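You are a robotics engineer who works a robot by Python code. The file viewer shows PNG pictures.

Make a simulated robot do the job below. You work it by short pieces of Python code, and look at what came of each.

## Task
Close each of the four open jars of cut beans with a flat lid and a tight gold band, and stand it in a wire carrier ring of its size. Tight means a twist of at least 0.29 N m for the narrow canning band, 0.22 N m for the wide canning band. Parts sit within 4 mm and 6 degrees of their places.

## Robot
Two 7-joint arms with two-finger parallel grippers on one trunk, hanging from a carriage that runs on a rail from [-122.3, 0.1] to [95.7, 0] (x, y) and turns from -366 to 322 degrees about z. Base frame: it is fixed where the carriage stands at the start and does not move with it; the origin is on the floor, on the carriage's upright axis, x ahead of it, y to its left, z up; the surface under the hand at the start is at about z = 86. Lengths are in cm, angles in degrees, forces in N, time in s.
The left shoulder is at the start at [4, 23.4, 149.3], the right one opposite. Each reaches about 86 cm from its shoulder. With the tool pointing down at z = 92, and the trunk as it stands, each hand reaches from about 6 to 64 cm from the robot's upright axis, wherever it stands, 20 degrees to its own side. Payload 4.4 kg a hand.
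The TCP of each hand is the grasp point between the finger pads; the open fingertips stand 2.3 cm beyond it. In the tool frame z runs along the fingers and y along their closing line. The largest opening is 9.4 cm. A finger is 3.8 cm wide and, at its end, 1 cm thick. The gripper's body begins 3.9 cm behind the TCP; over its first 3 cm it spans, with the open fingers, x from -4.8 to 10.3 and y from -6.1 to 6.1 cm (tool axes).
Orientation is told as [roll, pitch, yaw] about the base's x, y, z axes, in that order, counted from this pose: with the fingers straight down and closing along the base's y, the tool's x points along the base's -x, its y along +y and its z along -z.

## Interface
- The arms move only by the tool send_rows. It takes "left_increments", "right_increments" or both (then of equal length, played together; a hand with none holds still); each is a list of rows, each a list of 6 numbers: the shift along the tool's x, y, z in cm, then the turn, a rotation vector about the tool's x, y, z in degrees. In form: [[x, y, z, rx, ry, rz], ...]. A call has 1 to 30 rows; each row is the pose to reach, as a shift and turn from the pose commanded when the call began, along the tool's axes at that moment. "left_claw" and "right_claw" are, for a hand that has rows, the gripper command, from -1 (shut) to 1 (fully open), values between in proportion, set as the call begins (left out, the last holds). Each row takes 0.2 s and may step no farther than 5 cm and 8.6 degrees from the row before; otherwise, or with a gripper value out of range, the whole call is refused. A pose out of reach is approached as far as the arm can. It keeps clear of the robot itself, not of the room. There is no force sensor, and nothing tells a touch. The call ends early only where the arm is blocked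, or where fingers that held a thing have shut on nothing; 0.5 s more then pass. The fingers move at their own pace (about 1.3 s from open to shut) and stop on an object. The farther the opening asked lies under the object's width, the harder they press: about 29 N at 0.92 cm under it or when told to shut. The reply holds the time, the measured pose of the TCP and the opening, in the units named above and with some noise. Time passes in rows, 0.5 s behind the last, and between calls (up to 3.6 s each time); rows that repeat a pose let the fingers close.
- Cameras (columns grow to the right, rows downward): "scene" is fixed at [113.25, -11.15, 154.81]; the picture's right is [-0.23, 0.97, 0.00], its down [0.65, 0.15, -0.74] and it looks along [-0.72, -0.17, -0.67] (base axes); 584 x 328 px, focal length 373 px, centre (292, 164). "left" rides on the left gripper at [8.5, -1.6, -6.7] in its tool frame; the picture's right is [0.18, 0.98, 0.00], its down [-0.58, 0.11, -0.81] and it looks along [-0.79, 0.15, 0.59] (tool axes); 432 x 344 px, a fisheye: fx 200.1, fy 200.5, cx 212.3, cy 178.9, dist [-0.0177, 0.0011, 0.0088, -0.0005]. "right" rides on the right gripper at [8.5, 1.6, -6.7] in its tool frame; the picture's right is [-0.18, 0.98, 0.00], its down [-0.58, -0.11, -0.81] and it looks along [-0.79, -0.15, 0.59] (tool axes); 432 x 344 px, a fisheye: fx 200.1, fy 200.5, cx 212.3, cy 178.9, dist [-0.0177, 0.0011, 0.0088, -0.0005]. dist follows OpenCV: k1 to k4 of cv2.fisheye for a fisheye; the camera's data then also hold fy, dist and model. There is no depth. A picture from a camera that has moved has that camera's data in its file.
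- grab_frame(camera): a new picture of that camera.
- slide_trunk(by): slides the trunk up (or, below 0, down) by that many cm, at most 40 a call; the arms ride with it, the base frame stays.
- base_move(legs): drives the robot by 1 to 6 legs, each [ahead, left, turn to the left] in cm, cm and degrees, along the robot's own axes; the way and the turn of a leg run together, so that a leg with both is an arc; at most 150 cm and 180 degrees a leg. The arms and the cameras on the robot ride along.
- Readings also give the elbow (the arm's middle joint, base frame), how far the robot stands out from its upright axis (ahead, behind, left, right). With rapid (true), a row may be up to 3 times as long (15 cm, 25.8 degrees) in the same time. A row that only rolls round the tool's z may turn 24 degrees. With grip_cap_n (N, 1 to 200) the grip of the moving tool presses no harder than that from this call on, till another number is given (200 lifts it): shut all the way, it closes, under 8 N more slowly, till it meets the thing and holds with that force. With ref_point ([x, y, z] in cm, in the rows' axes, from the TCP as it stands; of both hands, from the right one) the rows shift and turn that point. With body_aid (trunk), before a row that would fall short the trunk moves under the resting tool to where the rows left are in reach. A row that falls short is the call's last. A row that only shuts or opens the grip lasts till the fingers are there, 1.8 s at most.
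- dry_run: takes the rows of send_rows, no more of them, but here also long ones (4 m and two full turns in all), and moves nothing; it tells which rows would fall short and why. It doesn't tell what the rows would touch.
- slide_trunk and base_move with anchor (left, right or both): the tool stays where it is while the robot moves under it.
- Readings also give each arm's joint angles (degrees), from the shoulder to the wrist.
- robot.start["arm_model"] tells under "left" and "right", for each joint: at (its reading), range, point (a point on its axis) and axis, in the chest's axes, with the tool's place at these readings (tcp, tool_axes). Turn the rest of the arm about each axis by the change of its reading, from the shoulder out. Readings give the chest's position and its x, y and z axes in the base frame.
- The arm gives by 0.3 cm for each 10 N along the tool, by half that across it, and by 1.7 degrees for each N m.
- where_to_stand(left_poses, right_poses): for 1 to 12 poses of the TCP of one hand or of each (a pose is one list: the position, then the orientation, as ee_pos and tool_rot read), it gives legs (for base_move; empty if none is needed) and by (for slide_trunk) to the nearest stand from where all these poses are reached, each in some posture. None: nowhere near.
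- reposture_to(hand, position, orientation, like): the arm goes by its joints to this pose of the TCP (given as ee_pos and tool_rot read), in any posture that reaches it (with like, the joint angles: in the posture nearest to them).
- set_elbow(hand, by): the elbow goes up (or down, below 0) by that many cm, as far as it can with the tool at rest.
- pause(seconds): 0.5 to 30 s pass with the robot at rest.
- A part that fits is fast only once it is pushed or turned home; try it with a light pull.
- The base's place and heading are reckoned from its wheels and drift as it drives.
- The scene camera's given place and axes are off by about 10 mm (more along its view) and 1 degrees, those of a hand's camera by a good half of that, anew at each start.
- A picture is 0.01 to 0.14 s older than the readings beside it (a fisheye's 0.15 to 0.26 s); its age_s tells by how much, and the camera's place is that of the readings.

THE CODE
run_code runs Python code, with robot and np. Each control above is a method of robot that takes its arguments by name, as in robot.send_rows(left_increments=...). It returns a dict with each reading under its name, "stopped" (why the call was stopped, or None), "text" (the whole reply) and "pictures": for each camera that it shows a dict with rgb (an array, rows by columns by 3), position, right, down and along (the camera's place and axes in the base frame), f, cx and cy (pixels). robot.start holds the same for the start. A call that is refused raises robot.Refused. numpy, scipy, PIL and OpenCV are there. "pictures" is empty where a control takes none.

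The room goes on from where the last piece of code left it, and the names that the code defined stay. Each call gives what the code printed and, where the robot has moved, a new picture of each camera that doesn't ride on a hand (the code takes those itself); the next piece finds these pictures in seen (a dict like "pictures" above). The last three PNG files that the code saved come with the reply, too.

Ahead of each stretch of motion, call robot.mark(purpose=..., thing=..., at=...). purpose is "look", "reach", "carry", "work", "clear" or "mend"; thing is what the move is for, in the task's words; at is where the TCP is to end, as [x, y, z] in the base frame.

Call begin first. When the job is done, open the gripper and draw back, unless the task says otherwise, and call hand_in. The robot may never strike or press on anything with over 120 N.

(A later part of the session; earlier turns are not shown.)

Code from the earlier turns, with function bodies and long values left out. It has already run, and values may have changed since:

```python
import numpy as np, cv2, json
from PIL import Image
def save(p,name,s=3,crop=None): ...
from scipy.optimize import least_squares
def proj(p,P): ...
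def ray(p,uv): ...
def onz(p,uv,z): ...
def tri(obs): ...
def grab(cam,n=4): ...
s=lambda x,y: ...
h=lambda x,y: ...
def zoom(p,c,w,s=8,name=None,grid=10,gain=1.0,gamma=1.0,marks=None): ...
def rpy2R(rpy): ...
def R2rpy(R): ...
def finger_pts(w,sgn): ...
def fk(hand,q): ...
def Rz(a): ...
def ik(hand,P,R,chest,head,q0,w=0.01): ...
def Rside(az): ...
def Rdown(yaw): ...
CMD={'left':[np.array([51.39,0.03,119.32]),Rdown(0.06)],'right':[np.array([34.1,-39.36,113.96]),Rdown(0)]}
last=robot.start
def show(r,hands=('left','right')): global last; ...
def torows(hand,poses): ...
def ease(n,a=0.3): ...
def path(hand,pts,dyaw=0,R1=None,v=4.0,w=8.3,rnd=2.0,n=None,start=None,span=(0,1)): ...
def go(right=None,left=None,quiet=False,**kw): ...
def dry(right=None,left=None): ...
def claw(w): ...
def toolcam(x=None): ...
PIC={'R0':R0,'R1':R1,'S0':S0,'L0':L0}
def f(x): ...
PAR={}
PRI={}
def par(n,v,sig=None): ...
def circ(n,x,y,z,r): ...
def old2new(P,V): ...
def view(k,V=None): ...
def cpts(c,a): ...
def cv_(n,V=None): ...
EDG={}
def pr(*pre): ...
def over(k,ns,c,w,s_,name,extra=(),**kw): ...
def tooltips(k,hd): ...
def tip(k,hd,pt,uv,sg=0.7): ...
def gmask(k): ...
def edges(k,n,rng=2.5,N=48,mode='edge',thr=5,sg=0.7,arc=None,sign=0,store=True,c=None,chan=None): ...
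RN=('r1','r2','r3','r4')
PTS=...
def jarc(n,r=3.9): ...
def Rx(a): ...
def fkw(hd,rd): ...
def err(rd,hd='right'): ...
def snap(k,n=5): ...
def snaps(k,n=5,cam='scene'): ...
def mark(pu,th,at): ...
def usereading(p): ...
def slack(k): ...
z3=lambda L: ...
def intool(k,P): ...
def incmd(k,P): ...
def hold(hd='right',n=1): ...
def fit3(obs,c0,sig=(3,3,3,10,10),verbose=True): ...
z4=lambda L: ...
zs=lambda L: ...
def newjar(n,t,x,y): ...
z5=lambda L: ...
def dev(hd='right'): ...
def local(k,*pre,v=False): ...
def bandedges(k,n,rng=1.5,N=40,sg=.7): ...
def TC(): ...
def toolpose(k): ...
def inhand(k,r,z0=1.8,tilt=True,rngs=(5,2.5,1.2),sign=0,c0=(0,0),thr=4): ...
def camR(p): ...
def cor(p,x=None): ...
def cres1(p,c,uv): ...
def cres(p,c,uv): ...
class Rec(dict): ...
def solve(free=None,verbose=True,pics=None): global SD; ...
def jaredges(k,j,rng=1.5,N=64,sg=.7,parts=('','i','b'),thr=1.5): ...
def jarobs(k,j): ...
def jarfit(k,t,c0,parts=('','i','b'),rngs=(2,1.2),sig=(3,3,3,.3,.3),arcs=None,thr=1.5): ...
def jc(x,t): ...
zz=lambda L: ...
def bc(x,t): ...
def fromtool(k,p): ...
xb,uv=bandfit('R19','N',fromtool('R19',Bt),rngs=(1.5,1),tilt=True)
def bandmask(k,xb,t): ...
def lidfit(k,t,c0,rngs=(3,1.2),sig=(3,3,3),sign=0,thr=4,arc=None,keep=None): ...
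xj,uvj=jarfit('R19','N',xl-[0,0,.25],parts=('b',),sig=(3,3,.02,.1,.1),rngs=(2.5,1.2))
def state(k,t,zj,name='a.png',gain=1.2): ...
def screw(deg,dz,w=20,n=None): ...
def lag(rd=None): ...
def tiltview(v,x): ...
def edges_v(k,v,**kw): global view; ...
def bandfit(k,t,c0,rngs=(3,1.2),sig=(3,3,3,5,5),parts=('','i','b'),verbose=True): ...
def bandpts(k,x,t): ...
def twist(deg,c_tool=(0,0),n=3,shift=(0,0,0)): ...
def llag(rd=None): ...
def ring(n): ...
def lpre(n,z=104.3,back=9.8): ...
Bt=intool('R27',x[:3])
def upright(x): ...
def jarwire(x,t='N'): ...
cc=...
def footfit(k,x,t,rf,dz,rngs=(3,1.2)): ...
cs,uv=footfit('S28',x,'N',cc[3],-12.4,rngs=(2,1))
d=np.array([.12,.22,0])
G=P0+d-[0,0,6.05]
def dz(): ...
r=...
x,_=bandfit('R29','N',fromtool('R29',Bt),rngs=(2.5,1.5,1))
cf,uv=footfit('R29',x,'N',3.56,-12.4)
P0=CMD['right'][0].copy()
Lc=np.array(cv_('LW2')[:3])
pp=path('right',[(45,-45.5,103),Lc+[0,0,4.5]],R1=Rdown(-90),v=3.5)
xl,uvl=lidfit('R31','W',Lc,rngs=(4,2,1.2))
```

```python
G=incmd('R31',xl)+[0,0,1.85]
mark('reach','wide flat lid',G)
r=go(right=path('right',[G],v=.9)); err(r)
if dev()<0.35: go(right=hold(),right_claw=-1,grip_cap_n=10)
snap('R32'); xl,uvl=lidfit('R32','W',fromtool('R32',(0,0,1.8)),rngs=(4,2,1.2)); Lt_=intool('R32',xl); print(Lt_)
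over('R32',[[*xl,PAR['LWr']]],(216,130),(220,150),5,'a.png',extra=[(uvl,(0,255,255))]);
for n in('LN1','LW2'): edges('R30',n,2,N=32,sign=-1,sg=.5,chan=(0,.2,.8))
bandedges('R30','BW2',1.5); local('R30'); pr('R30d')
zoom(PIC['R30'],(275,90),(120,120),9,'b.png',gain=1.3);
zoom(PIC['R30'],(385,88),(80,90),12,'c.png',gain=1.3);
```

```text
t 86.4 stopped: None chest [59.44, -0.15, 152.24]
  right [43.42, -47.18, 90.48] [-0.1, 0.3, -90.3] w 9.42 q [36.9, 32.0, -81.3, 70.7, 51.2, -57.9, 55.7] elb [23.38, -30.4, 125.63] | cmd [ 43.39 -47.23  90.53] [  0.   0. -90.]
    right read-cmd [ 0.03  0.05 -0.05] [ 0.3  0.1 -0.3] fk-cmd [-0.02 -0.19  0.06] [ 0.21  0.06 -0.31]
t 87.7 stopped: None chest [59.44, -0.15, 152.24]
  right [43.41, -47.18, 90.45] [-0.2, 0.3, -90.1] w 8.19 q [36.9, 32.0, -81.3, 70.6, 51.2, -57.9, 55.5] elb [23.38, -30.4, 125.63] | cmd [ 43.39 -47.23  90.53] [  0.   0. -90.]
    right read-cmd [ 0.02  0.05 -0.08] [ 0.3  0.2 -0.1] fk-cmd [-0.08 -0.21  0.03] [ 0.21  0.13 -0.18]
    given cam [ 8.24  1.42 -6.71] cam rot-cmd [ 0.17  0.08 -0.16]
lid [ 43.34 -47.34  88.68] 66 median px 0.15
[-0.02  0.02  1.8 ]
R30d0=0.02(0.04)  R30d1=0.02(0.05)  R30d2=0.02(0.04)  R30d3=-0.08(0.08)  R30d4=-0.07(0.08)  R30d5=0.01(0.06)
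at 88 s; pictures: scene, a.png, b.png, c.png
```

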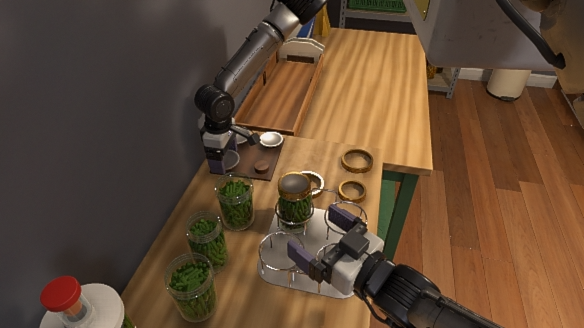

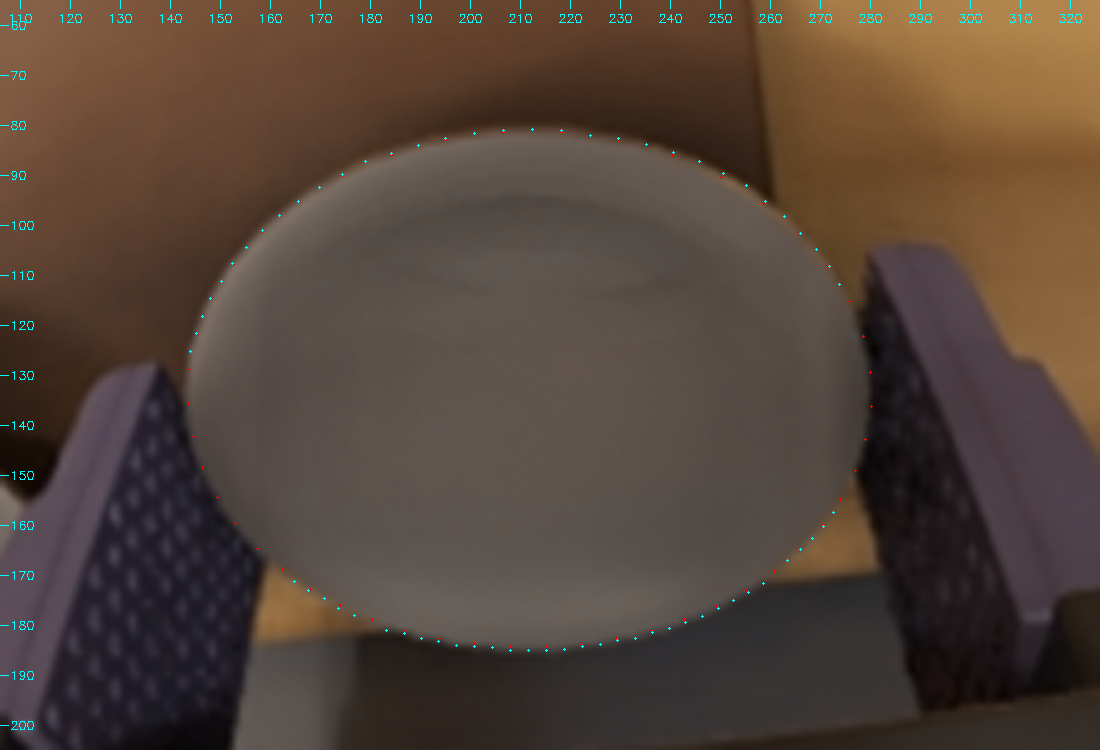

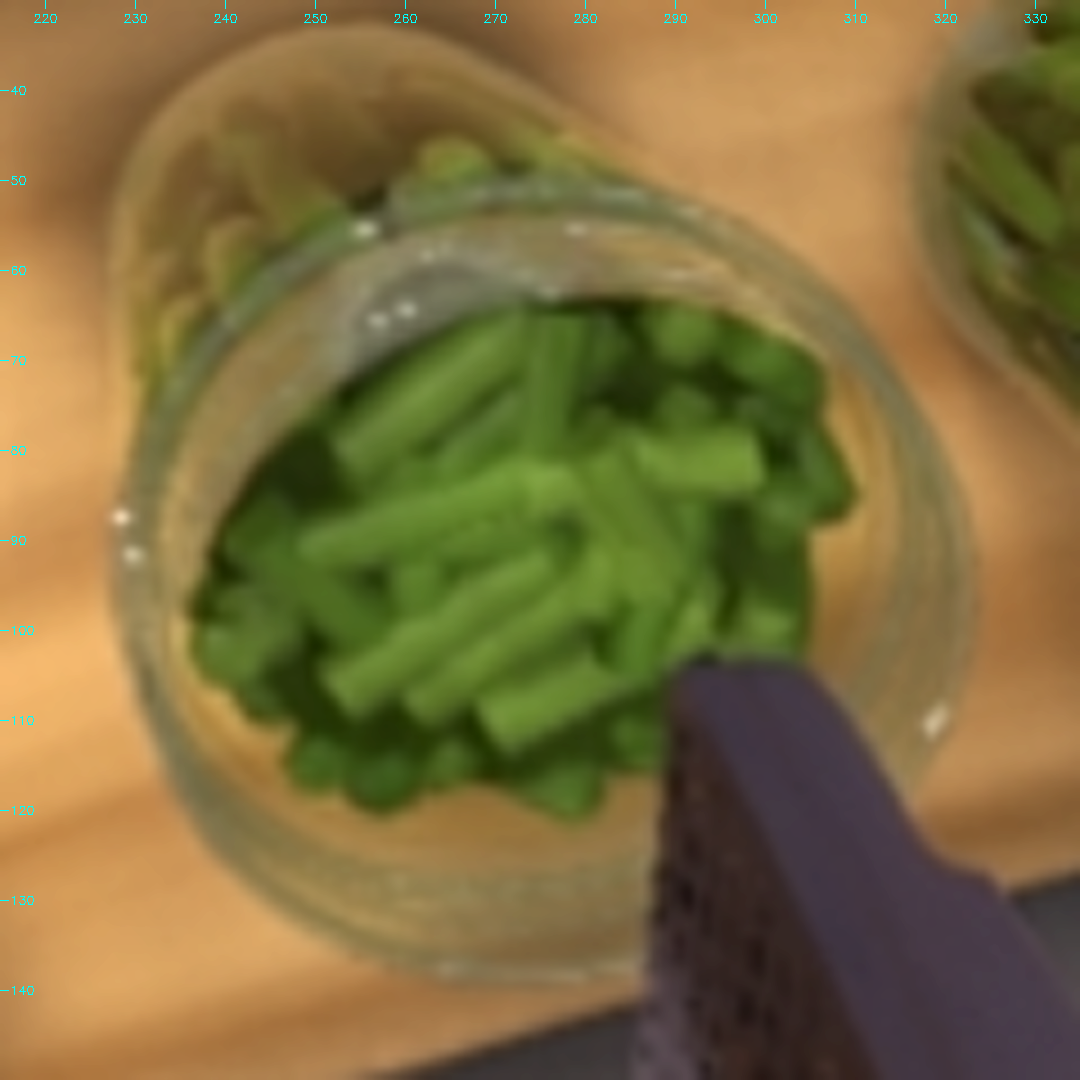

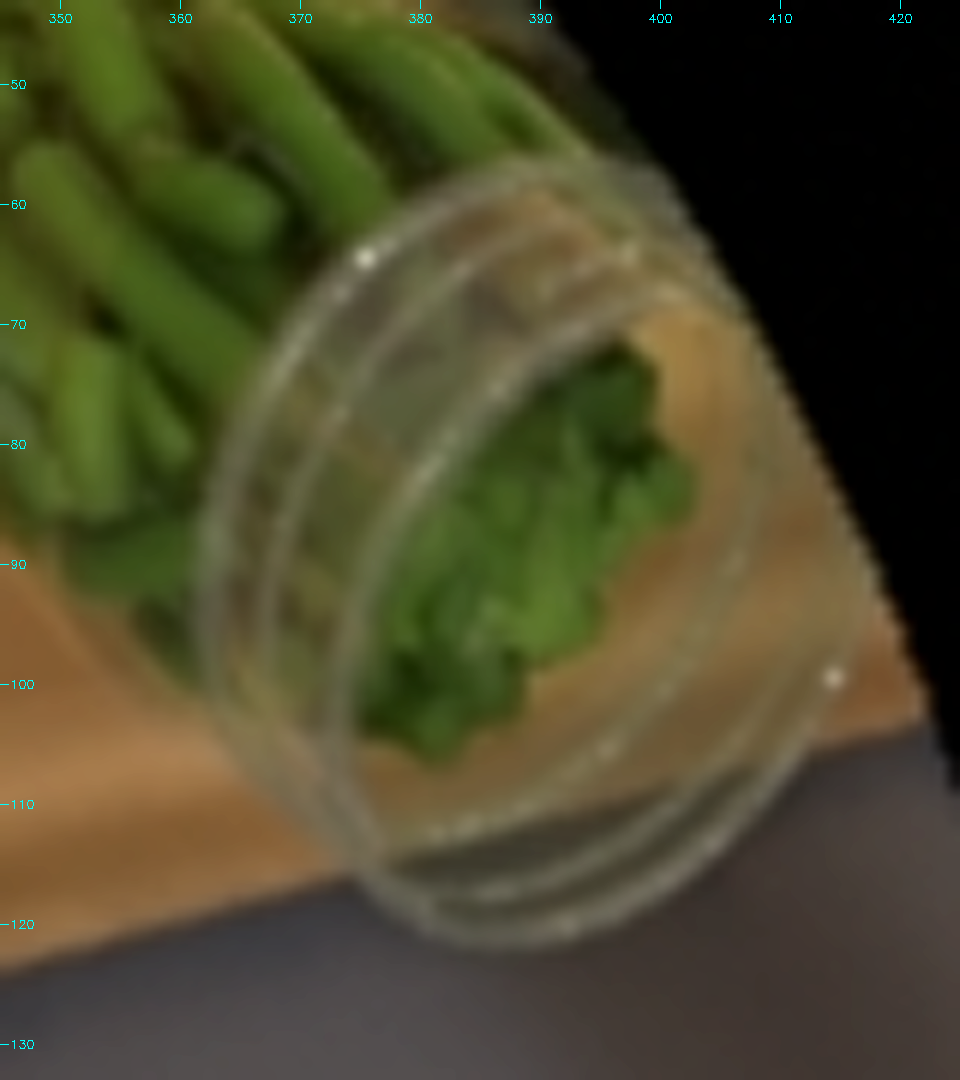

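```python
zb=lambda L:np.array(L)/9+[215,30]; zc=lambda L:np.array(L)/12+[345,43]
EDG['R30','j2']=(zb([(125,680),(165,790),(230,885),(320,945),(430,978),(540,985),(630,975),(950,735),(975,640),(968,540),(935,450)]),.8)
EDG['R30','j2i']=(zb([(190,610),(230,510),(310,410),(410,342),(520,308),(630,298),(730,311),(810,352)]),.8)
EDG['R30','j2b']=(zb([(150,385),(215,300),(300,232),(400,188),(520,172),(620,178)]),.8)
EDG['R30','j3']=(zc([(365,890),(430,935),(510,952),(610,932),(700,875),(780,795),(845,690),(875,600)]),.8)
EDG['R30','j3i']=(zc([(358,700),(378,590),(430,495),(500,410),(580,348),(630,322)]),.8)
EDG['R30','j3b']=(zc([(195,640),(205,500),(250,380),(320,280),(420,195),(530,155)]),.8)
for n in('jWr','jWi','jWbr'): PRI[n]=(PAR[n.replace('W','N')]+.8,.05); PAR[n]=PRI[n][0]
PAR['jWbz']=PAR['jWz']-1.87
fr=lambda k:k.startswith(('j2','j3','j4','jW'))
solve(fr,pics=['R30','R2','R0','S0','L0']); pr('j2','j3','j4','jW')
for rng in(1.5,1.):
    for k,js in(('R30',('j2','j3')),('R2',('j2','j3')),('R9',('j3','j4')),('R11',('j4',)),('R0',('j2',)),('S0',('j2','j3','j4'))):
        for j in js: jaredges(k,j,rng,N=48,sg=.6 if k=='R30' else .9,parts=('','i') if k in('R2','R30') and j=='j2' else('','i','b'))
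    PTS=[t for t in PTS if not(len(t[1].__defaults__) and isinstance(t[1].__defaults__[0],str))]
    solve(fr,pics=['R30','R2','R0','S0','R9','R11']); pr('j2','j3','j4','jW')
js=[j+s_ for j in('j2','j3','j4') for s_ in('','i','b')]
over('R30',js,(320,90),(210,120),7,'a.png'); 
Image.fromarray(np.hstack([over('R9',js,(335,110),(110,100),7,None),over('S0',js,(205,250),(110,100),7,None)])).save('b.png')
over('L30',js,(270,60),(300,120),5,'c.png',gain=1.4);
```

```text
rms 0.67 1132 it 6
j2x=59.95(0.03)  j2y=-37.69(0.06)  j3x=72.20(0.04)  j3y=-39.63(0.03)  j4x=82.08(0.13)  j4y=-37.94(0.14)  jWz=97.43(0.09)  jWr=4.08(0.04)  jWi=3.71(0.04)  jWbz=95.18(0.25)  jWbr=4.19(0.05)  jWci=3.90
rms 0.64 1649 it 2
j2x=59.99(0.01)  j2y=-37.62(0.02)  j3x=72.19(0.02)  j3y=-39.67(0.01)  j4x=82.14(0.04)  j4y=-38.07(0.04)  jWz=97.56(0.03)  jWr=4.02(0.02)  jWi=3.70(0.02)  jWbz=95.53(0.08)  jWbr=4.21(0.04)  jWci=3.90
rms 0.61 1658 it 2
j2x=59.99(0.01)  j2y=-37.61(0.02)  j3x=72.21(0.02)  j3y=-39.66(0.02)  j4x=82.17(0.03)  j4y=-38.09(0.03)  jWz=97.56(0.03)  jWr=4.02(0.02)  jWi=3.69(0.02)  jWbz=95.65(0.06)  jWbr=4.22(0.04)  jWci=3.90
at 88 s; pictures: a.png, b.png, c.png
```

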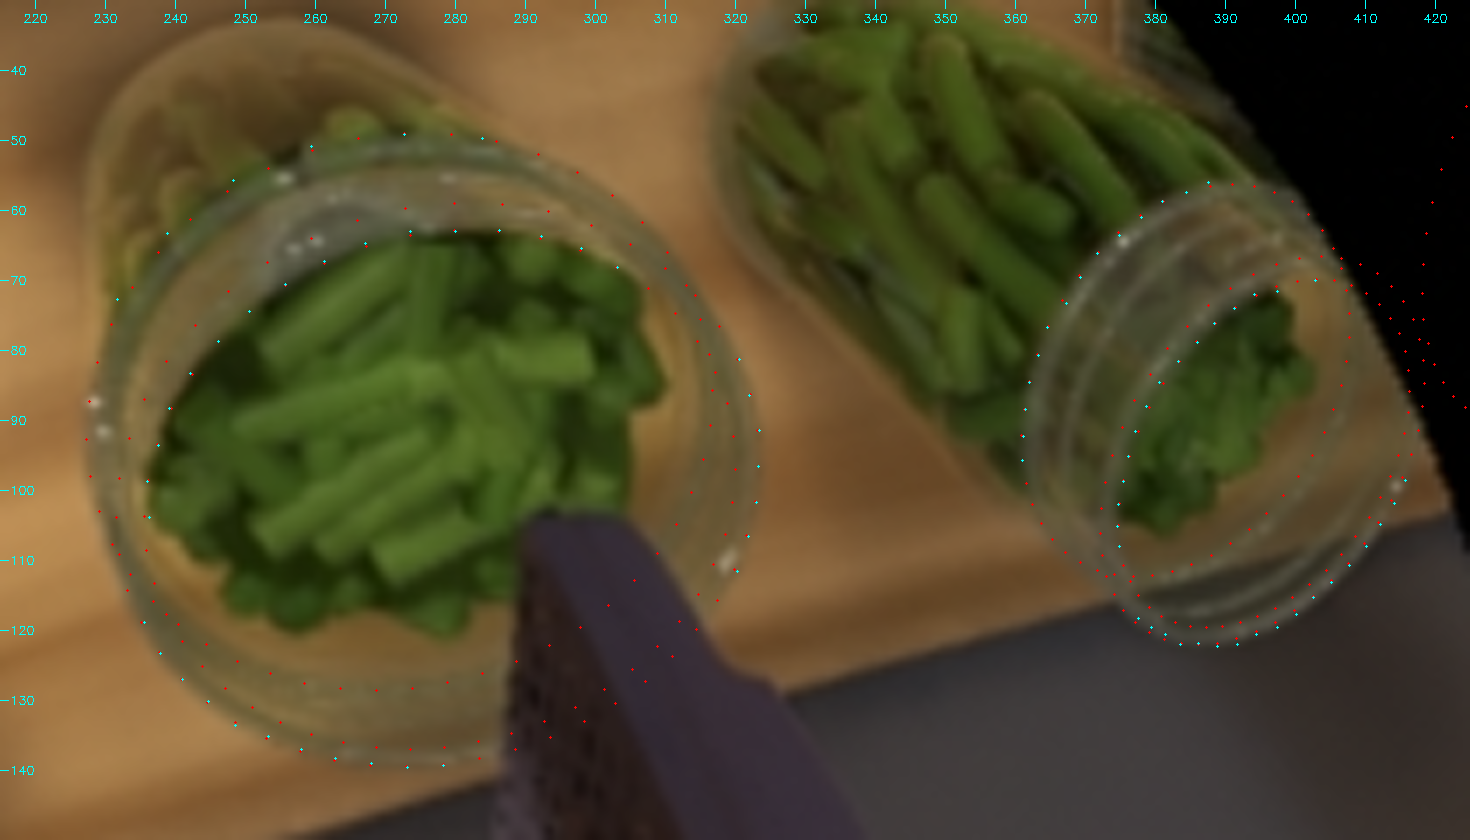

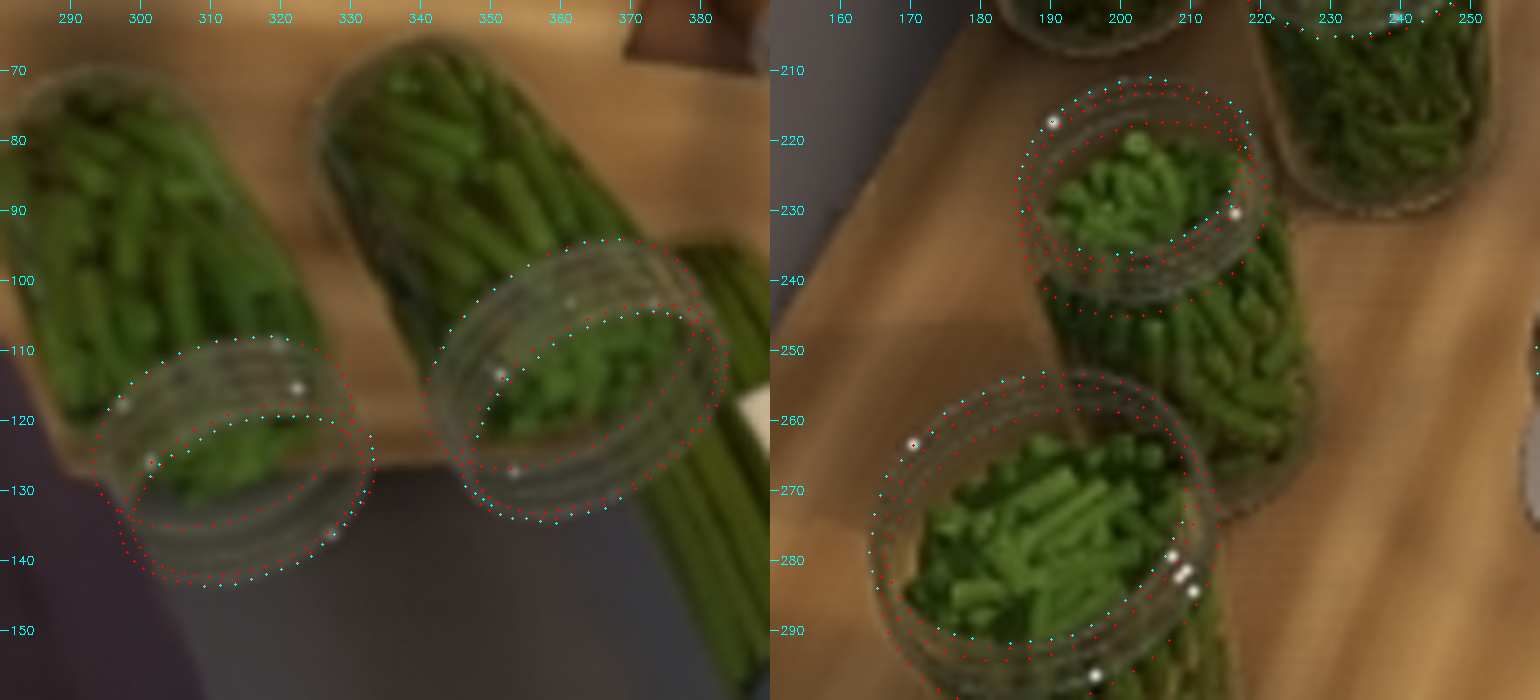

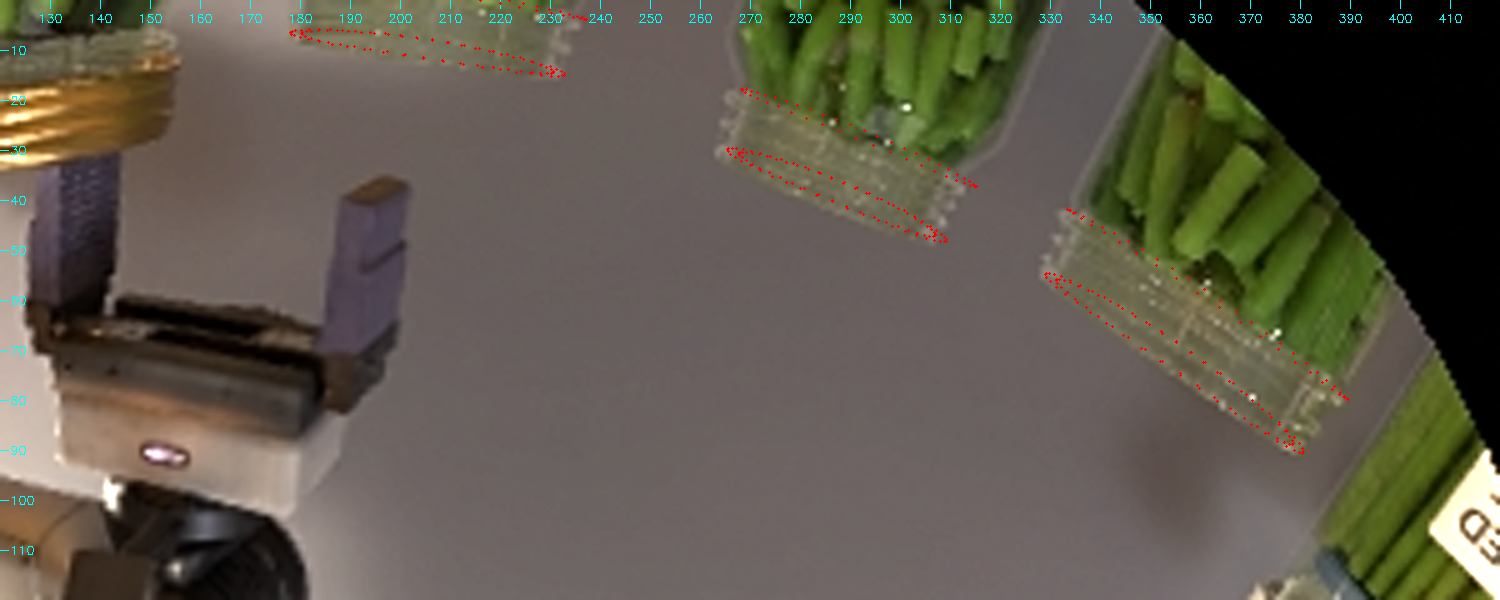

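```python
def lid_over(k,t,j):
    global xj,xl,d
    xl,uvl=lidfit(k,t,fromtool(k,Lt_),rngs=(2,1.2),sig=(.1,.1,.1))
    xj,uvj=jarfit(k,t,cv_(j)[:3],parts=('i','b'),sig=(3,3,.06,.2,.2),arcs={'i':(0,50)},rngs=(2.5,1.2))
    print('jar',intool(k,xj),'lid',intool(k,xl),'at pick',Lt_); d=incmd(k,xj)-incmd(k,fromtool(k,Lt_)); print('jar-lid',d)
    over(k,jc(xj,t)+[[*xl,PAR[f'L{t}r']]],(214,115),(200,160),6,'a.png',gain=1.3,extra=[(uvj,(0,255,255)),(uvl,(0,255,255))]);
J=np.array(cv_('j2')[:3]); Rt=Rdown(-80); Pv=J+[0,0,2.1]-Rt@Lt_; P0=CMD['right'][0]
pp=path('right',[P0+[.5,.5,13.2],(54,-41,103.2),Pv],R1=Rt,v=3.2,rnd=1.6,span=(.2,1)); dry(right=pp)
mark('carry','wide flat lid',Pv-[0,0,2])
go(right=pp); snap('R33'); lid_over('R33','W','j2')
```

```text
dry [12] every row is in reach
t 90.5 stopped: None chest [59.54, 0.0, 152.21]
  right [59.91, -37.67, 101.25] [0.0, 0.0, -80.0] w 8.19 q [40.3, 23.2, -85.2, 96.5, 42.7, -80.5, 74.1] elb [28.84, -32.43, 125.16] | cmd [ 59.97 -37.59 101.46] [  0.   0. -80.]
    right read-cmd [-0.06 -0.08 -0.21] [-0. -0.  0.] fk-cmd [ 0.14 -0.07 -0.08] [-0.05 -0.03  0.03]
    given cam [ 8.4   1.48 -6.81] cam rot-cmd [-0.07 -0.09  0.  ]
lid [ 59.95 -37.68  99.56] 61 median px 0.16
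fit [ 60.11 -37.58  97.51  -1.64   0.09] sd [0.02 0.03 0.08 0.49 0.22] rms 1.42 44
jar [0.11 0.21 3.82] lid [0.03 0.04 1.76] at pick [-0.02  0.02  1.8 ]
jar-lid [ 0.17  0.16 -2.02]
at 90 s; pictures: scene, a.png
```

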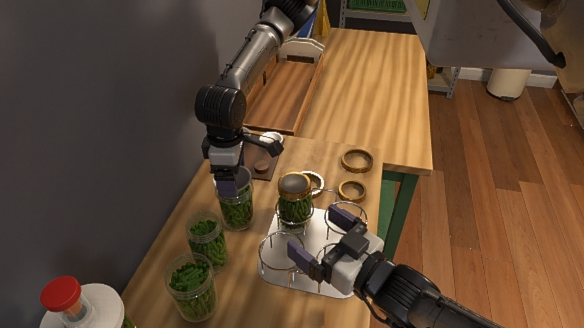

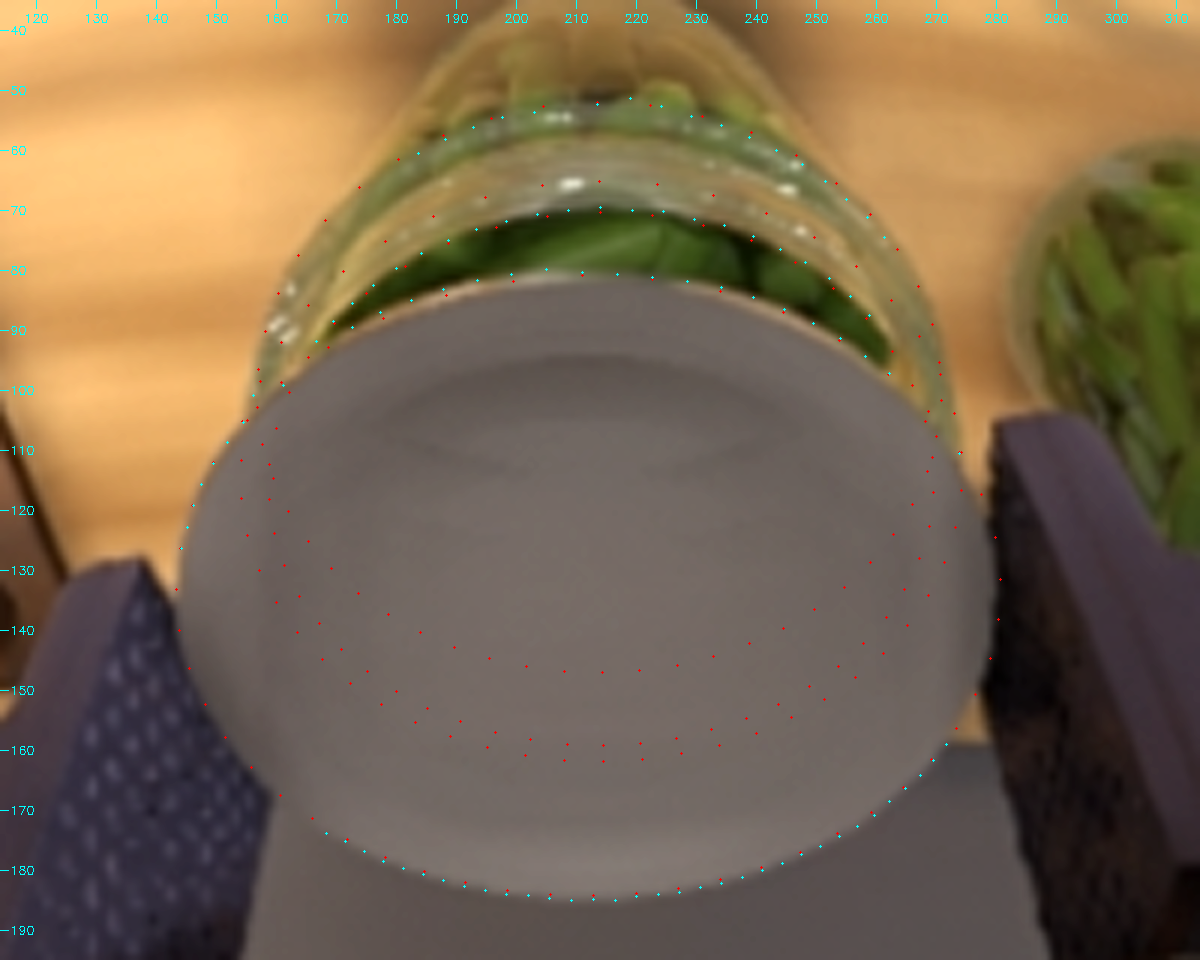

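```python
def fit3(obs,c0,sig=(3,3,3,10,10),verbose=True):
    p0=np.r_[c0,0,0][:5]
    def f(x):
        return np.r_[np.concatenate([cres(tiltview(v,x),[0,0,dz,rad],uv)/sg for v,dz,rad,uv,sg in obs]),np.repeat((x-p0)/np.array(sig)/10,100)]
    o=least_squares(f,p0,loss='soft_l1')
    if verbose: print('fit',o.x,'sd',np.sqrt(np.diag(np.linalg.inv(o.jac.T@o.jac))),'rms',np.sqrt(np.mean(o.fun[:-500]**2)).round(2),len(o.fun)-500)
    return o.x
lid_over('R33','W','j2')
def lid_down(k,t,thing):
    global xj
    G=CMD['right'][0]+d+[0,0,.3]
    mark('carry',thing,G); P0=CMD['right'][0]
    r=go(right=path('right',[P0+[d[0],d[1],-.8],G],v=.5,rnd=.1),grip_cap_n=5); snap(k)
    xj,uvj=jarfit(k,t,xj,parts=('b',),sig=(3,3,.04,.1,.1)); print('jar',intool(k,xj),'lid',Lt_)
    over(k,jc(xj,t)[2:]+[[*fromtool(k,Lt_),PAR[f'L{t}r']]],(214,120),(200,160),6,'b.png',gain=1.3,extra=[(uvj,(0,255,255))]);
if np.hypot(*d[:2])<.3: lid_down('R34','W','wide flat lid')
```

```text
lid [ 59.95 -37.68  99.56] 61 median px 0.16
fit [ 60.1  -37.58  97.46  -0.39   0.11] sd [0.02 0.02 0.06 0.19 0.2 ] rms 1.07 39
jar [0.11 0.2  3.86] lid [0.03 0.04 1.76] at pick [-0.02  0.02  1.8 ]
jar-lid [ 0.16  0.15 -2.06]
t 91.9 stopped: None chest [59.54, -0.01, 152.21]
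  right [59.98, -37.5, 99.65] [0.0, 0.0, -80.0] w 8.2 q [39.1, 22.3, -85.6, 93.7, 41.7, -78.5, 73.3] elb [29.03, -31.87, 124.64] | cmd [ 60.13 -37.44  99.7 ] [  0.   0. -80.]
    right read-cmd [-0.15 -0.06 -0.05] [-0. -0.  0.] fk-cmd [ 0.12 -0.02 -0.09] [ 0.05 -0.06  0.03]
    given cam [ 8.42  1.66 -6.48] cam rot-cmd [-0.05  0.02  0.05]
fit [ 60.07 -37.63  97.46  -0.    -0.  ] sd [0.05 0.02 0.04 0.1  0.1 ] rms 1.05 12
jar [-0.11 -0.02  2.1 ] lid [-0.02  0.02  1.8 ]
at 92 s; pictures: scene, a.png, b.png
```

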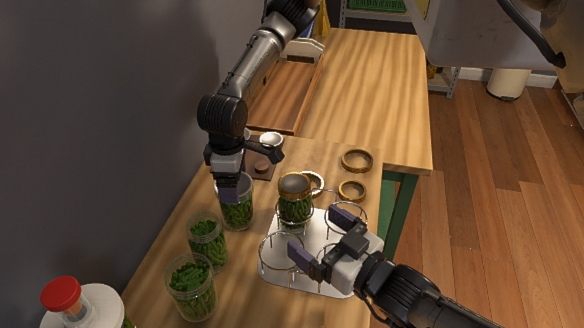

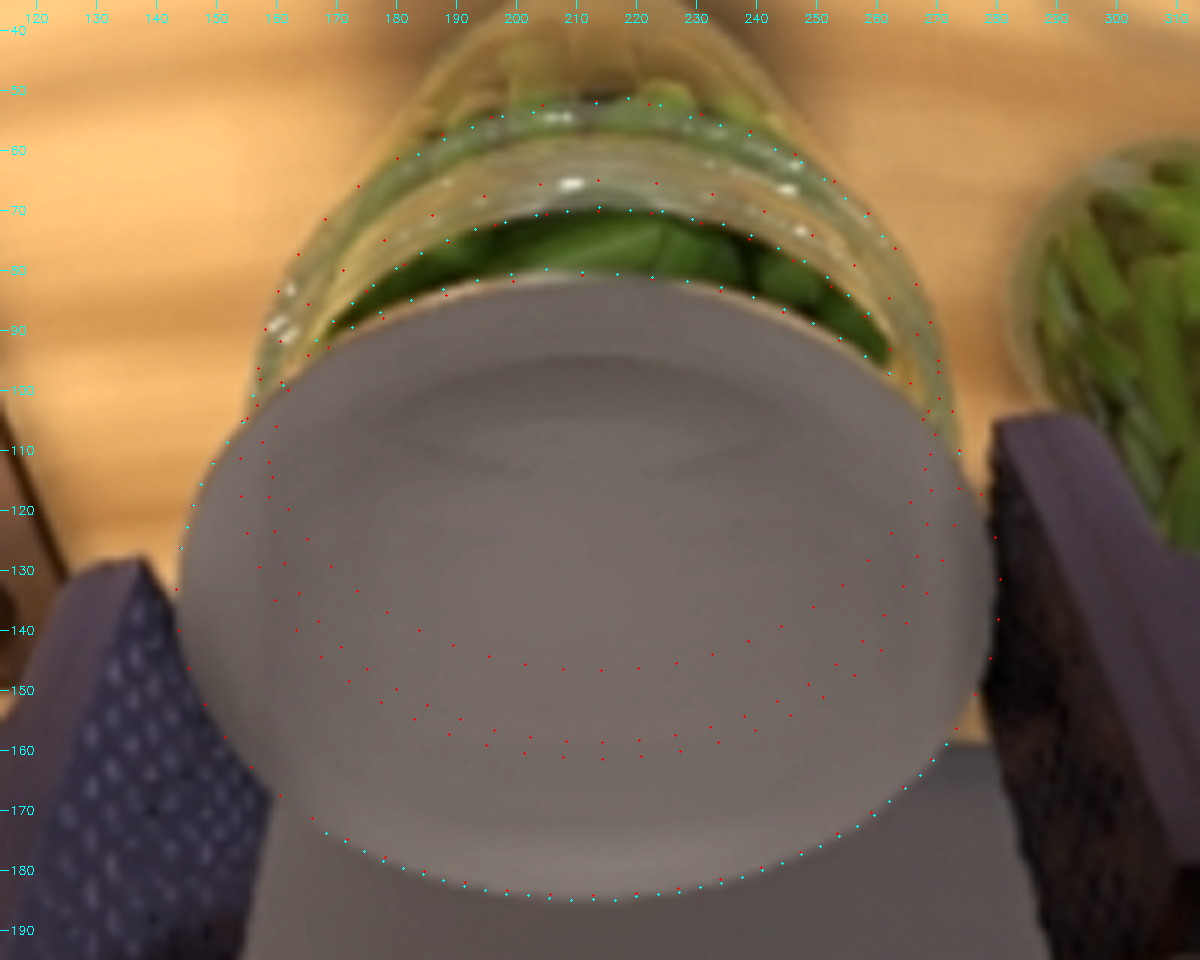

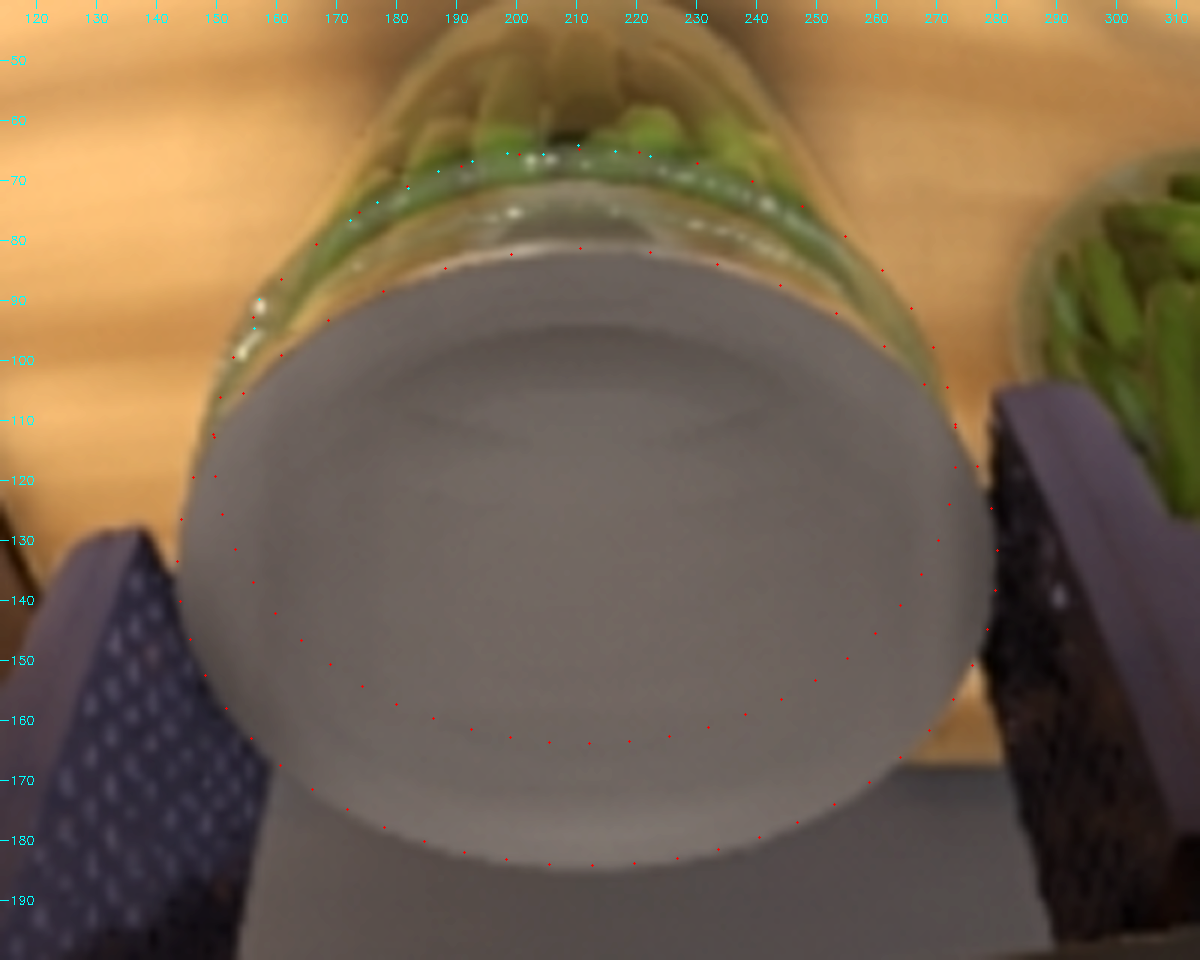

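```python
def lid_release(k,t,thing,name='a.png',opening=1):
    global xl
    P0=CMD['right'][0].copy(); mark('clear',thing,P0+[0,0,2.8])
    go(right=hold(),right_claw=opening,grip_cap_n=200,quiet=True)
    go(right=path('right',[P0+[0,0,3]],dyaw=10,v=1.3,span=(.5,1))); snap(k)
    xl,uvl=lidfit(k,t,xj+[0,0,.15],rngs=(4,2,1.2))
    x2,uvj=jarfit(k,t,xl-[0,0,.15],parts=('b',),sig=(3,3,.02,.1,.1),rngs=(2,1.2)); print('lid-jar',xl-x2,'vs earlier',xl-xj)
    over(k,[[*xl,PAR[f'L{t}r']],jc(x2,t)[2]],(214,105),(180,140),6,name,gain=1.3,extra=[(uvj,(0,255,255)),(uvl,(0,255,255))]); return np.hypot(*(xl-x2)[:2])
e=lid_release('R35','W','wide flat lid'); LID2=xl.copy()
if e<.25:
    Bc=np.array(cv_('BW2')[:3])
    pp=path('right',[(50,-33,103.5),(Bc[0]-.3,Bc[1],100),Bc+[0,0,3.8]],dyaw=90,v=3.5); dry(right=pp)
    mark('reach','wide gold band',Bc+[0,0,1])
    go(right=pp); snap('R36')
    x,uv=bandfit('R36','W',Bc,rngs=(5,2.5,1.5,1),sig=(3,3,3,.3,.3)); print(intool('R36',x[:3]))
    over('R36',[],(214,120),(300,220),5,'b.png',extra=[(bandpts('R36',x,'W'),(255,0,0)),(uv,(0,255,255))]);
```

```text
t 94.0 stopped: None chest [59.54, -0.01, 152.23]
  right [60.05, -37.42, 102.69] [0.0, -0.1, -70.1] w 9.41 q [42.9, 23.8, -87.5, 98.8, 44.5, -80.7, 66.7] elb [28.45, -33.38, 126.23] | cmd [ 60.13 -37.44 102.7 ] [  0.   0. -70.]
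    right read-cmd [-0.08  0.02 -0.01] [-0.09 -0.03 -0.1 ] fk-cmd [ 0.04 -0.05  0.  ] [-0.09 -0.09 -0.11]
    given cam [ 8.31  1.55 -6.58] cam rot-cmd [-0.14 -0.09 -0.13]
lid [ 60.1  -37.58  97.74] 84 median px 0.16
fit [ 60.08 -37.71  97.58  -0.01  -0.  ] sd [0.03 0.01 0.02 0.1  0.1 ] rms 0.8 19
lid-jar [0.02 0.13 0.15] vs earlier [0.03 0.05 0.27]
dry [13] every row is in reach
t 97.0 stopped: None chest [59.54, -0.01, 152.16]
  right [46.13, -23.96, 91.12] [0.0, 0.1, 20.0] w 9.41 q [42.9, 34.6, -119.5, 102.8, 27.7, -56.9, -1.2] elb [21.17, -31.21, 127.41] | cmd [ 46.01 -24.01  91.19] [ 0.  0. 20.]
    right read-cmd [ 0.12  0.05 -0.07] [-0.03  0.09  0.  ] fk-cmd [ 0.16 -0.06 -0.09] [0.1  0.05 0.  ]
    given cam [ 8.7   1.33 -6.6 ] cam rot-cmd [ 0.1  -0.07  0.03]
fit [ 46.04 -23.99  87.35   0.5    0.56] sd [0.01 0.01 0.02 0.22 0.18] rms 0.86 97
[0.01 0.12 3.74]
at 97 s; pictures: scene, a.png, b.png
```

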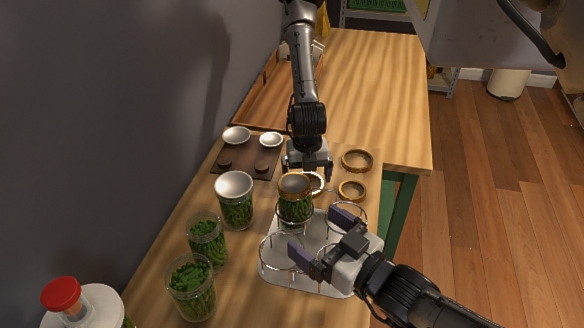

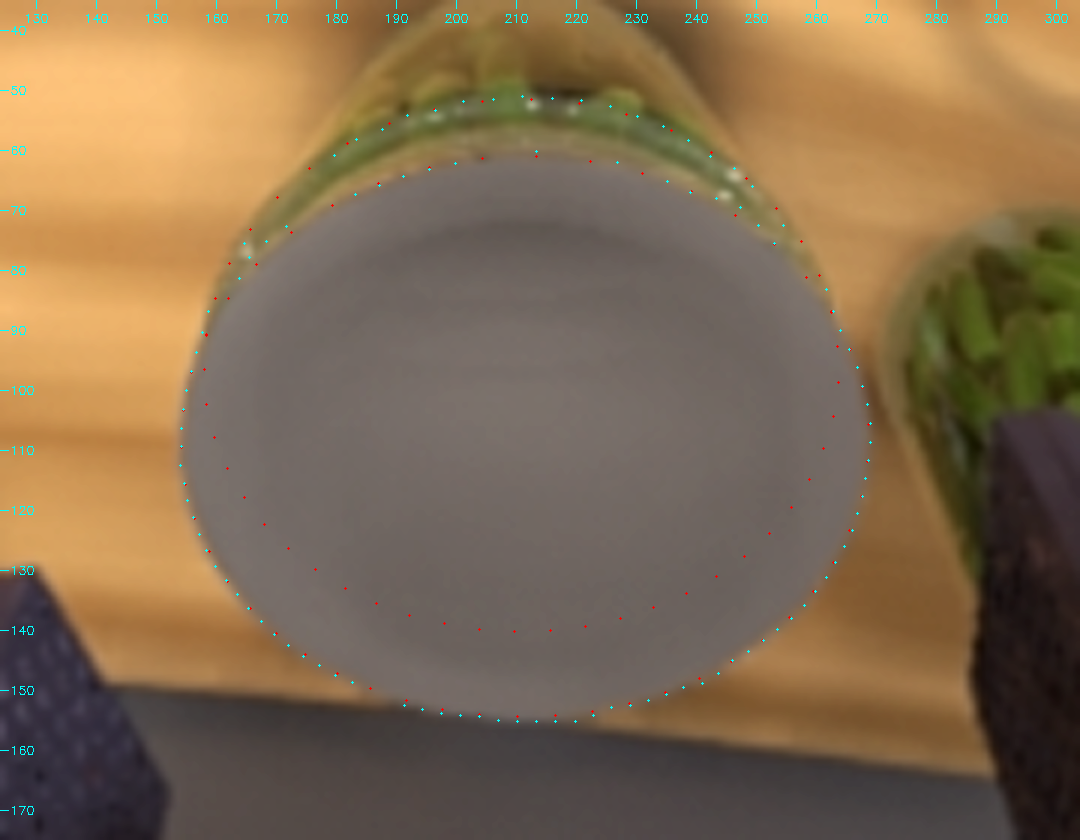

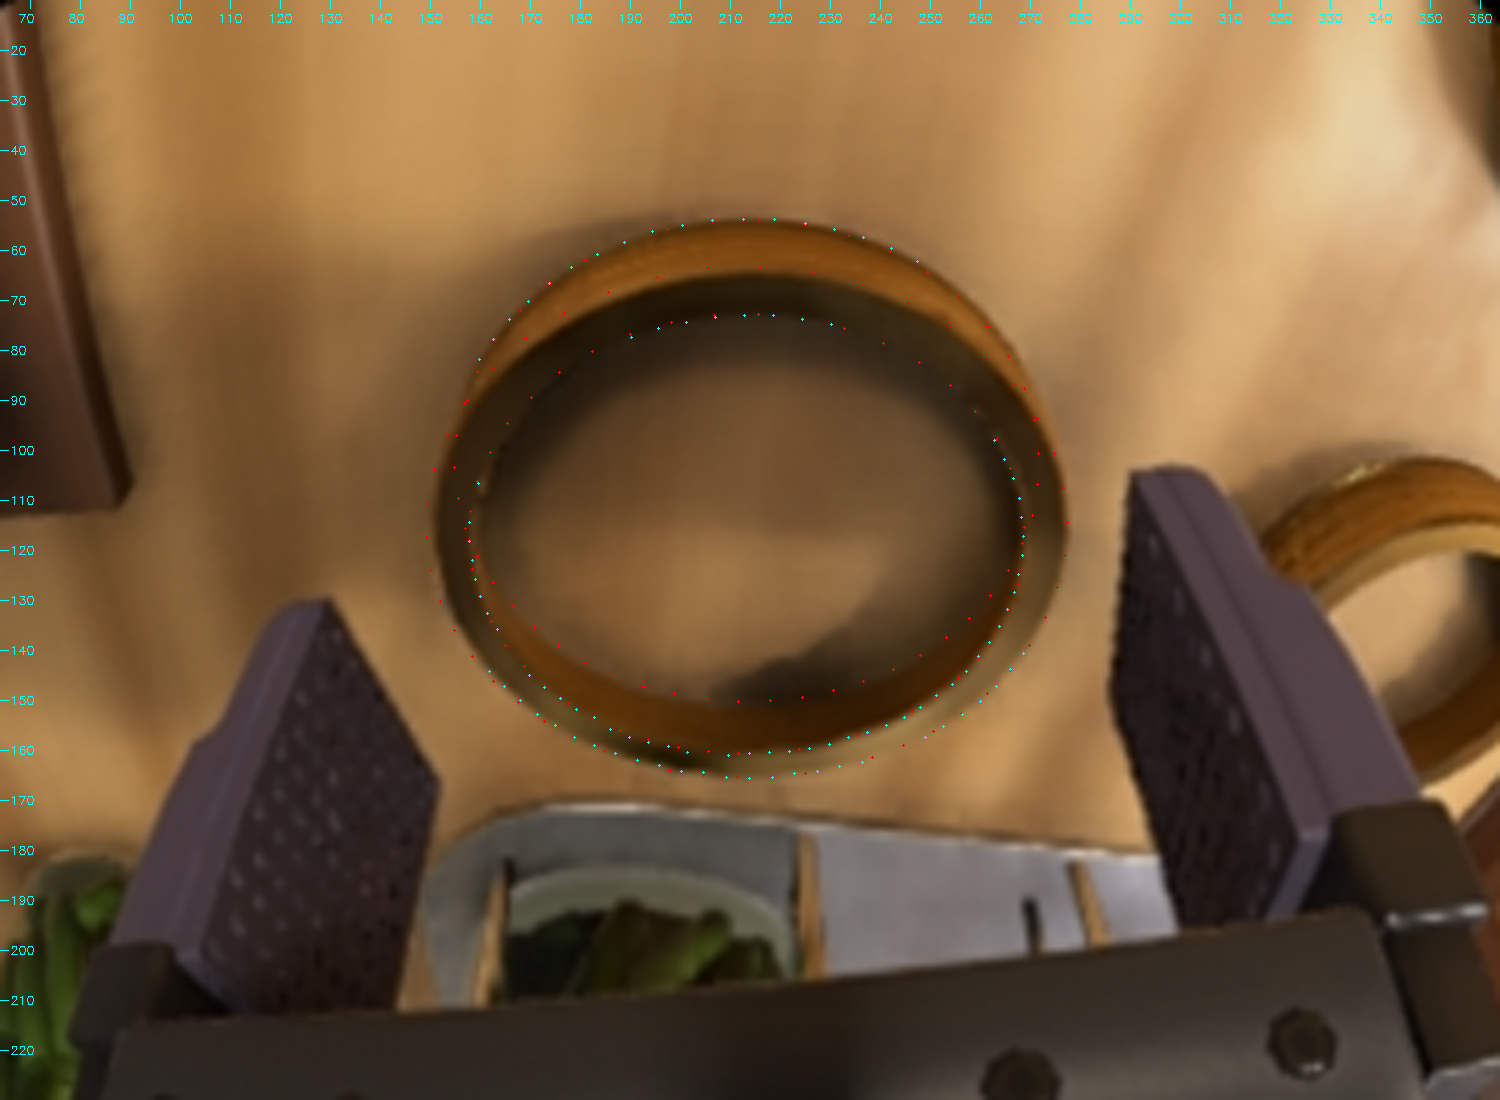

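```python
print('handle feet',onz(view('R36'),[(225,177),(279,182)],86))
def band_pick(kv,k,t,x,thing,ztool=1.0):
    global Bt
    G=incmd(kv,x[:3])+[0,0,ztool]; P0=CMD['right'][0]
    mark('reach',thing,G)
    r=go(right=path('right',[np.r_[G[:2],P0[2]-.7],G],v=.7,rnd=.1)); err(r)
    if dev()>0.33: print('NOT THERE'); return False
    go(right=hold(),right_claw=-1,grip_cap_n=14); snap(k)
    x,uv=bandfit(k,t,fromtool(k,(0,0,ztool)),rngs=(3,1.5,1)); Bt=intool(k,x[:3]); print('band in tool',Bt)
    over(k,[],(214,125),(200,160),5,'a.png',gain=1.3,extra=[(bandpts(k,x,t),(255,0,0)),(uv,(0,255,255))]); return np.hypot(*x[3:])<2 and last['right_gripper_width']>2*PAR[f'B{t}r']-.3
def band_over(k,t,L):
    global xb,xl,xj,d
    x,uv=bandfit(k,t,fromtool(k,Bt),rngs=(1.5,1)); xb=(x[:3]+fromtool(k,Bt))/2
    xl,uvl=lidfit(k,t,L,rngs=(3.5,2,1.2),keep=bandmask(k,xb,t),sig=(3,3,.1))
    xj,uvj=jarfit(k,t,xl-[0,0,.25],parts=('b',),sig=(3,3,.02,.1,.1),rngs=(2,1.2))
    print('lid',intool(k,xl),'jar',intool(k,xj),'band',intool(k,x[:3]),Bt)
    d=incmd(k,.7*xl+.3*np.r_[xj[:2],xl[2]])-incmd(k,xb); print('d',d)
    over(k,[[*xl,PAR[f'L{t}r']],jc(xj,t)[2]],(214,120),(200,160),7,'b.png',gain=1.1,extra=[(uvl,(0,255,255)),(uvj,(0,255,255))]);
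    print([l for l in last['text'].split('\n') if 'allow' in l])
if onz(view('R36'),[(225,177)],86)[0,0]>51.5 and band_pick('R36','R37','W',x,'wide gold band'):
    Rt=Rdown(140); Pv=LID2+[0,0,1.2+1.75]-Rt@Bt; P0=CMD['right'][0]
    pp=path('right',[P0+[-.5,-.5,15.5],(53,-34,104),Pv],dyaw=120,v=3.2,rnd=1.6,span=(.1,.98)); dry(right=pp)
    cam=np.array([P+R@[9.5,1.5,-5.3] for P,R in pp]); print(np.c_[[P for P,_ in pp],cam])
    mark('carry','wide gold band',Pv-[0,0,2.4])
    go(right=pp); snap('R38'); band_over('R38','W',LID2)
```

```text
handle feet [[ 53.34 -21.57  86.  ]
 [ 53.3  -15.63  86.  ]]
t 98.5 stopped: None chest [59.54, -0.01, 152.25]
  right [45.83, -23.92, 88.4] [0.1, 0.0, 19.9] w 9.41 q [41.1, 32.5, -120.2, 97.1, 27.2, -53.4, -1.1] elb [22.19, -30.56, 126.5] | cmd [ 45.96 -23.89  88.45] [ 0.  0. 20.]
    right read-cmd [-0.13 -0.03 -0.05] [ 0.09  0.03 -0.1 ] fk-cmd [ 0.09 -0.    0.01] [ 0.13  0.09 -0.13]
t 99.5 stopped: None chest [59.54, -0.01, 152.25]
  right [45.83, -23.92, 88.4] [0.1, 0.0, 19.9] w 8.79 q [41.1, 32.5, -120.2, 97.1, 27.2, -53.3, -1.1] elb [22.19, -30.56, 126.5] | cmd [ 45.96 -23.89  88.45] [ 0.  0. 20.]
    right read-cmd [-0.13 -0.03 -0.05] [ 0.09  0.03 -0.1 ] fk-cmd [0.11 0.01 0.01] [ 0.16 -0.   -0.13]
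    given cam [ 8.42  1.38 -6.73] cam rot-cmd [ 0.01 -0.11 -0.13]
fit [ 45.94 -24.    87.56  -0.17   0.74] sd [0.01 0.01 0.01 0.18 0.14] rms 0.96 98
band in tool [ 0.   -0.02  0.87]
dry [18] every row is in reach
[[ 45.93 -23.92  89.4   36.49 -25.76  94.7 ]
 [ 45.85 -24.01  91.88  36.41 -25.84  97.18]
 [ 45.78 -24.08  94.06  36.67 -27.15  99.36]
 [ 45.71 -24.14  96.2   37.12 -28.47 101.5 ]
 [ 45.64 -24.21  98.34  37.75 -29.71 103.64]
 [ 45.58 -24.29 100.48  38.54 -30.84 105.78]
 [ 45.62 -24.49 102.44  39.58 -31.97 107.74]
 [ 46.17 -25.27 103.64  41.24 -33.53 108.94]
 [ 47.3  -26.74 103.94  43.59 -35.61 109.24]
 [ 48.61 -28.41 103.97  46.19 -37.72 109.27]
 [ 49.94 -30.09 103.98  48.85 -39.65 109.28]
 [ 51.26 -31.77 103.98  51.53 -41.39 109.28]
 [ 52.66 -33.34 103.89  54.29 -42.82 109.19]
 [ 54.28 -34.58 103.52  57.23 -43.73 108.82]
 [ 56.08 -35.56 102.94  60.28 -44.21 108.24]
 [ 57.89 -36.48 102.31  63.26 -44.46 107.61]
 [ 59.34 -37.22 101.81  65.58 -44.54 107.11]
 [ 60.09 -37.6  101.56  66.4  -44.85 106.86]]
t 103.7 stopped: None chest [59.54, -0.01, 152.24]
  right [60.02, -37.66, 101.42] [0.1, 0.0, 140.0] w 8.76 q [69.9, 15.3, -126.0, 96.7, 60.3, -54.5, -123.7] elb [34.85, -42.01, 137.85] | cmd [ 60.09 -37.6  101.56] [  0.   0. 140.]
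    right read-cmd [-0.07 -0.06 -0.14] [-0.08  0.06  0.  ] fk-cmd [-0.06 -0.02 -0.09] [-0.07  0.11  0.01]
    given cam [ 8.41  1.77 -6.72] cam rot-cmd [-0.05  0.04 -0.1 ]
fit [ 59.94 -37.69 100.56  -0.57  -0.54] sd [0.01 0.01 0.01 0.15 0.14] rms 0.87 105
lid [ 60.03 -37.55  97.71] 63 median px 0.14
fit [ 59.87 -37.57  97.46   0.01   0.01] sd [0.02 0.02 0.02 0.1  0.1 ] rms 0.9 18
lid [-0.02 -0.16  3.73] jar [-0.13 -0.05  3.98] band [0.   0.01 0.88] [ 0.   -0.02  0.87]
d [ 0.03  0.13 -2.85]
["right joints allow a turn about the tool's z of: [360.0, -60.0]"]
at 104 s; pictures: scene, a.png, b.png
```

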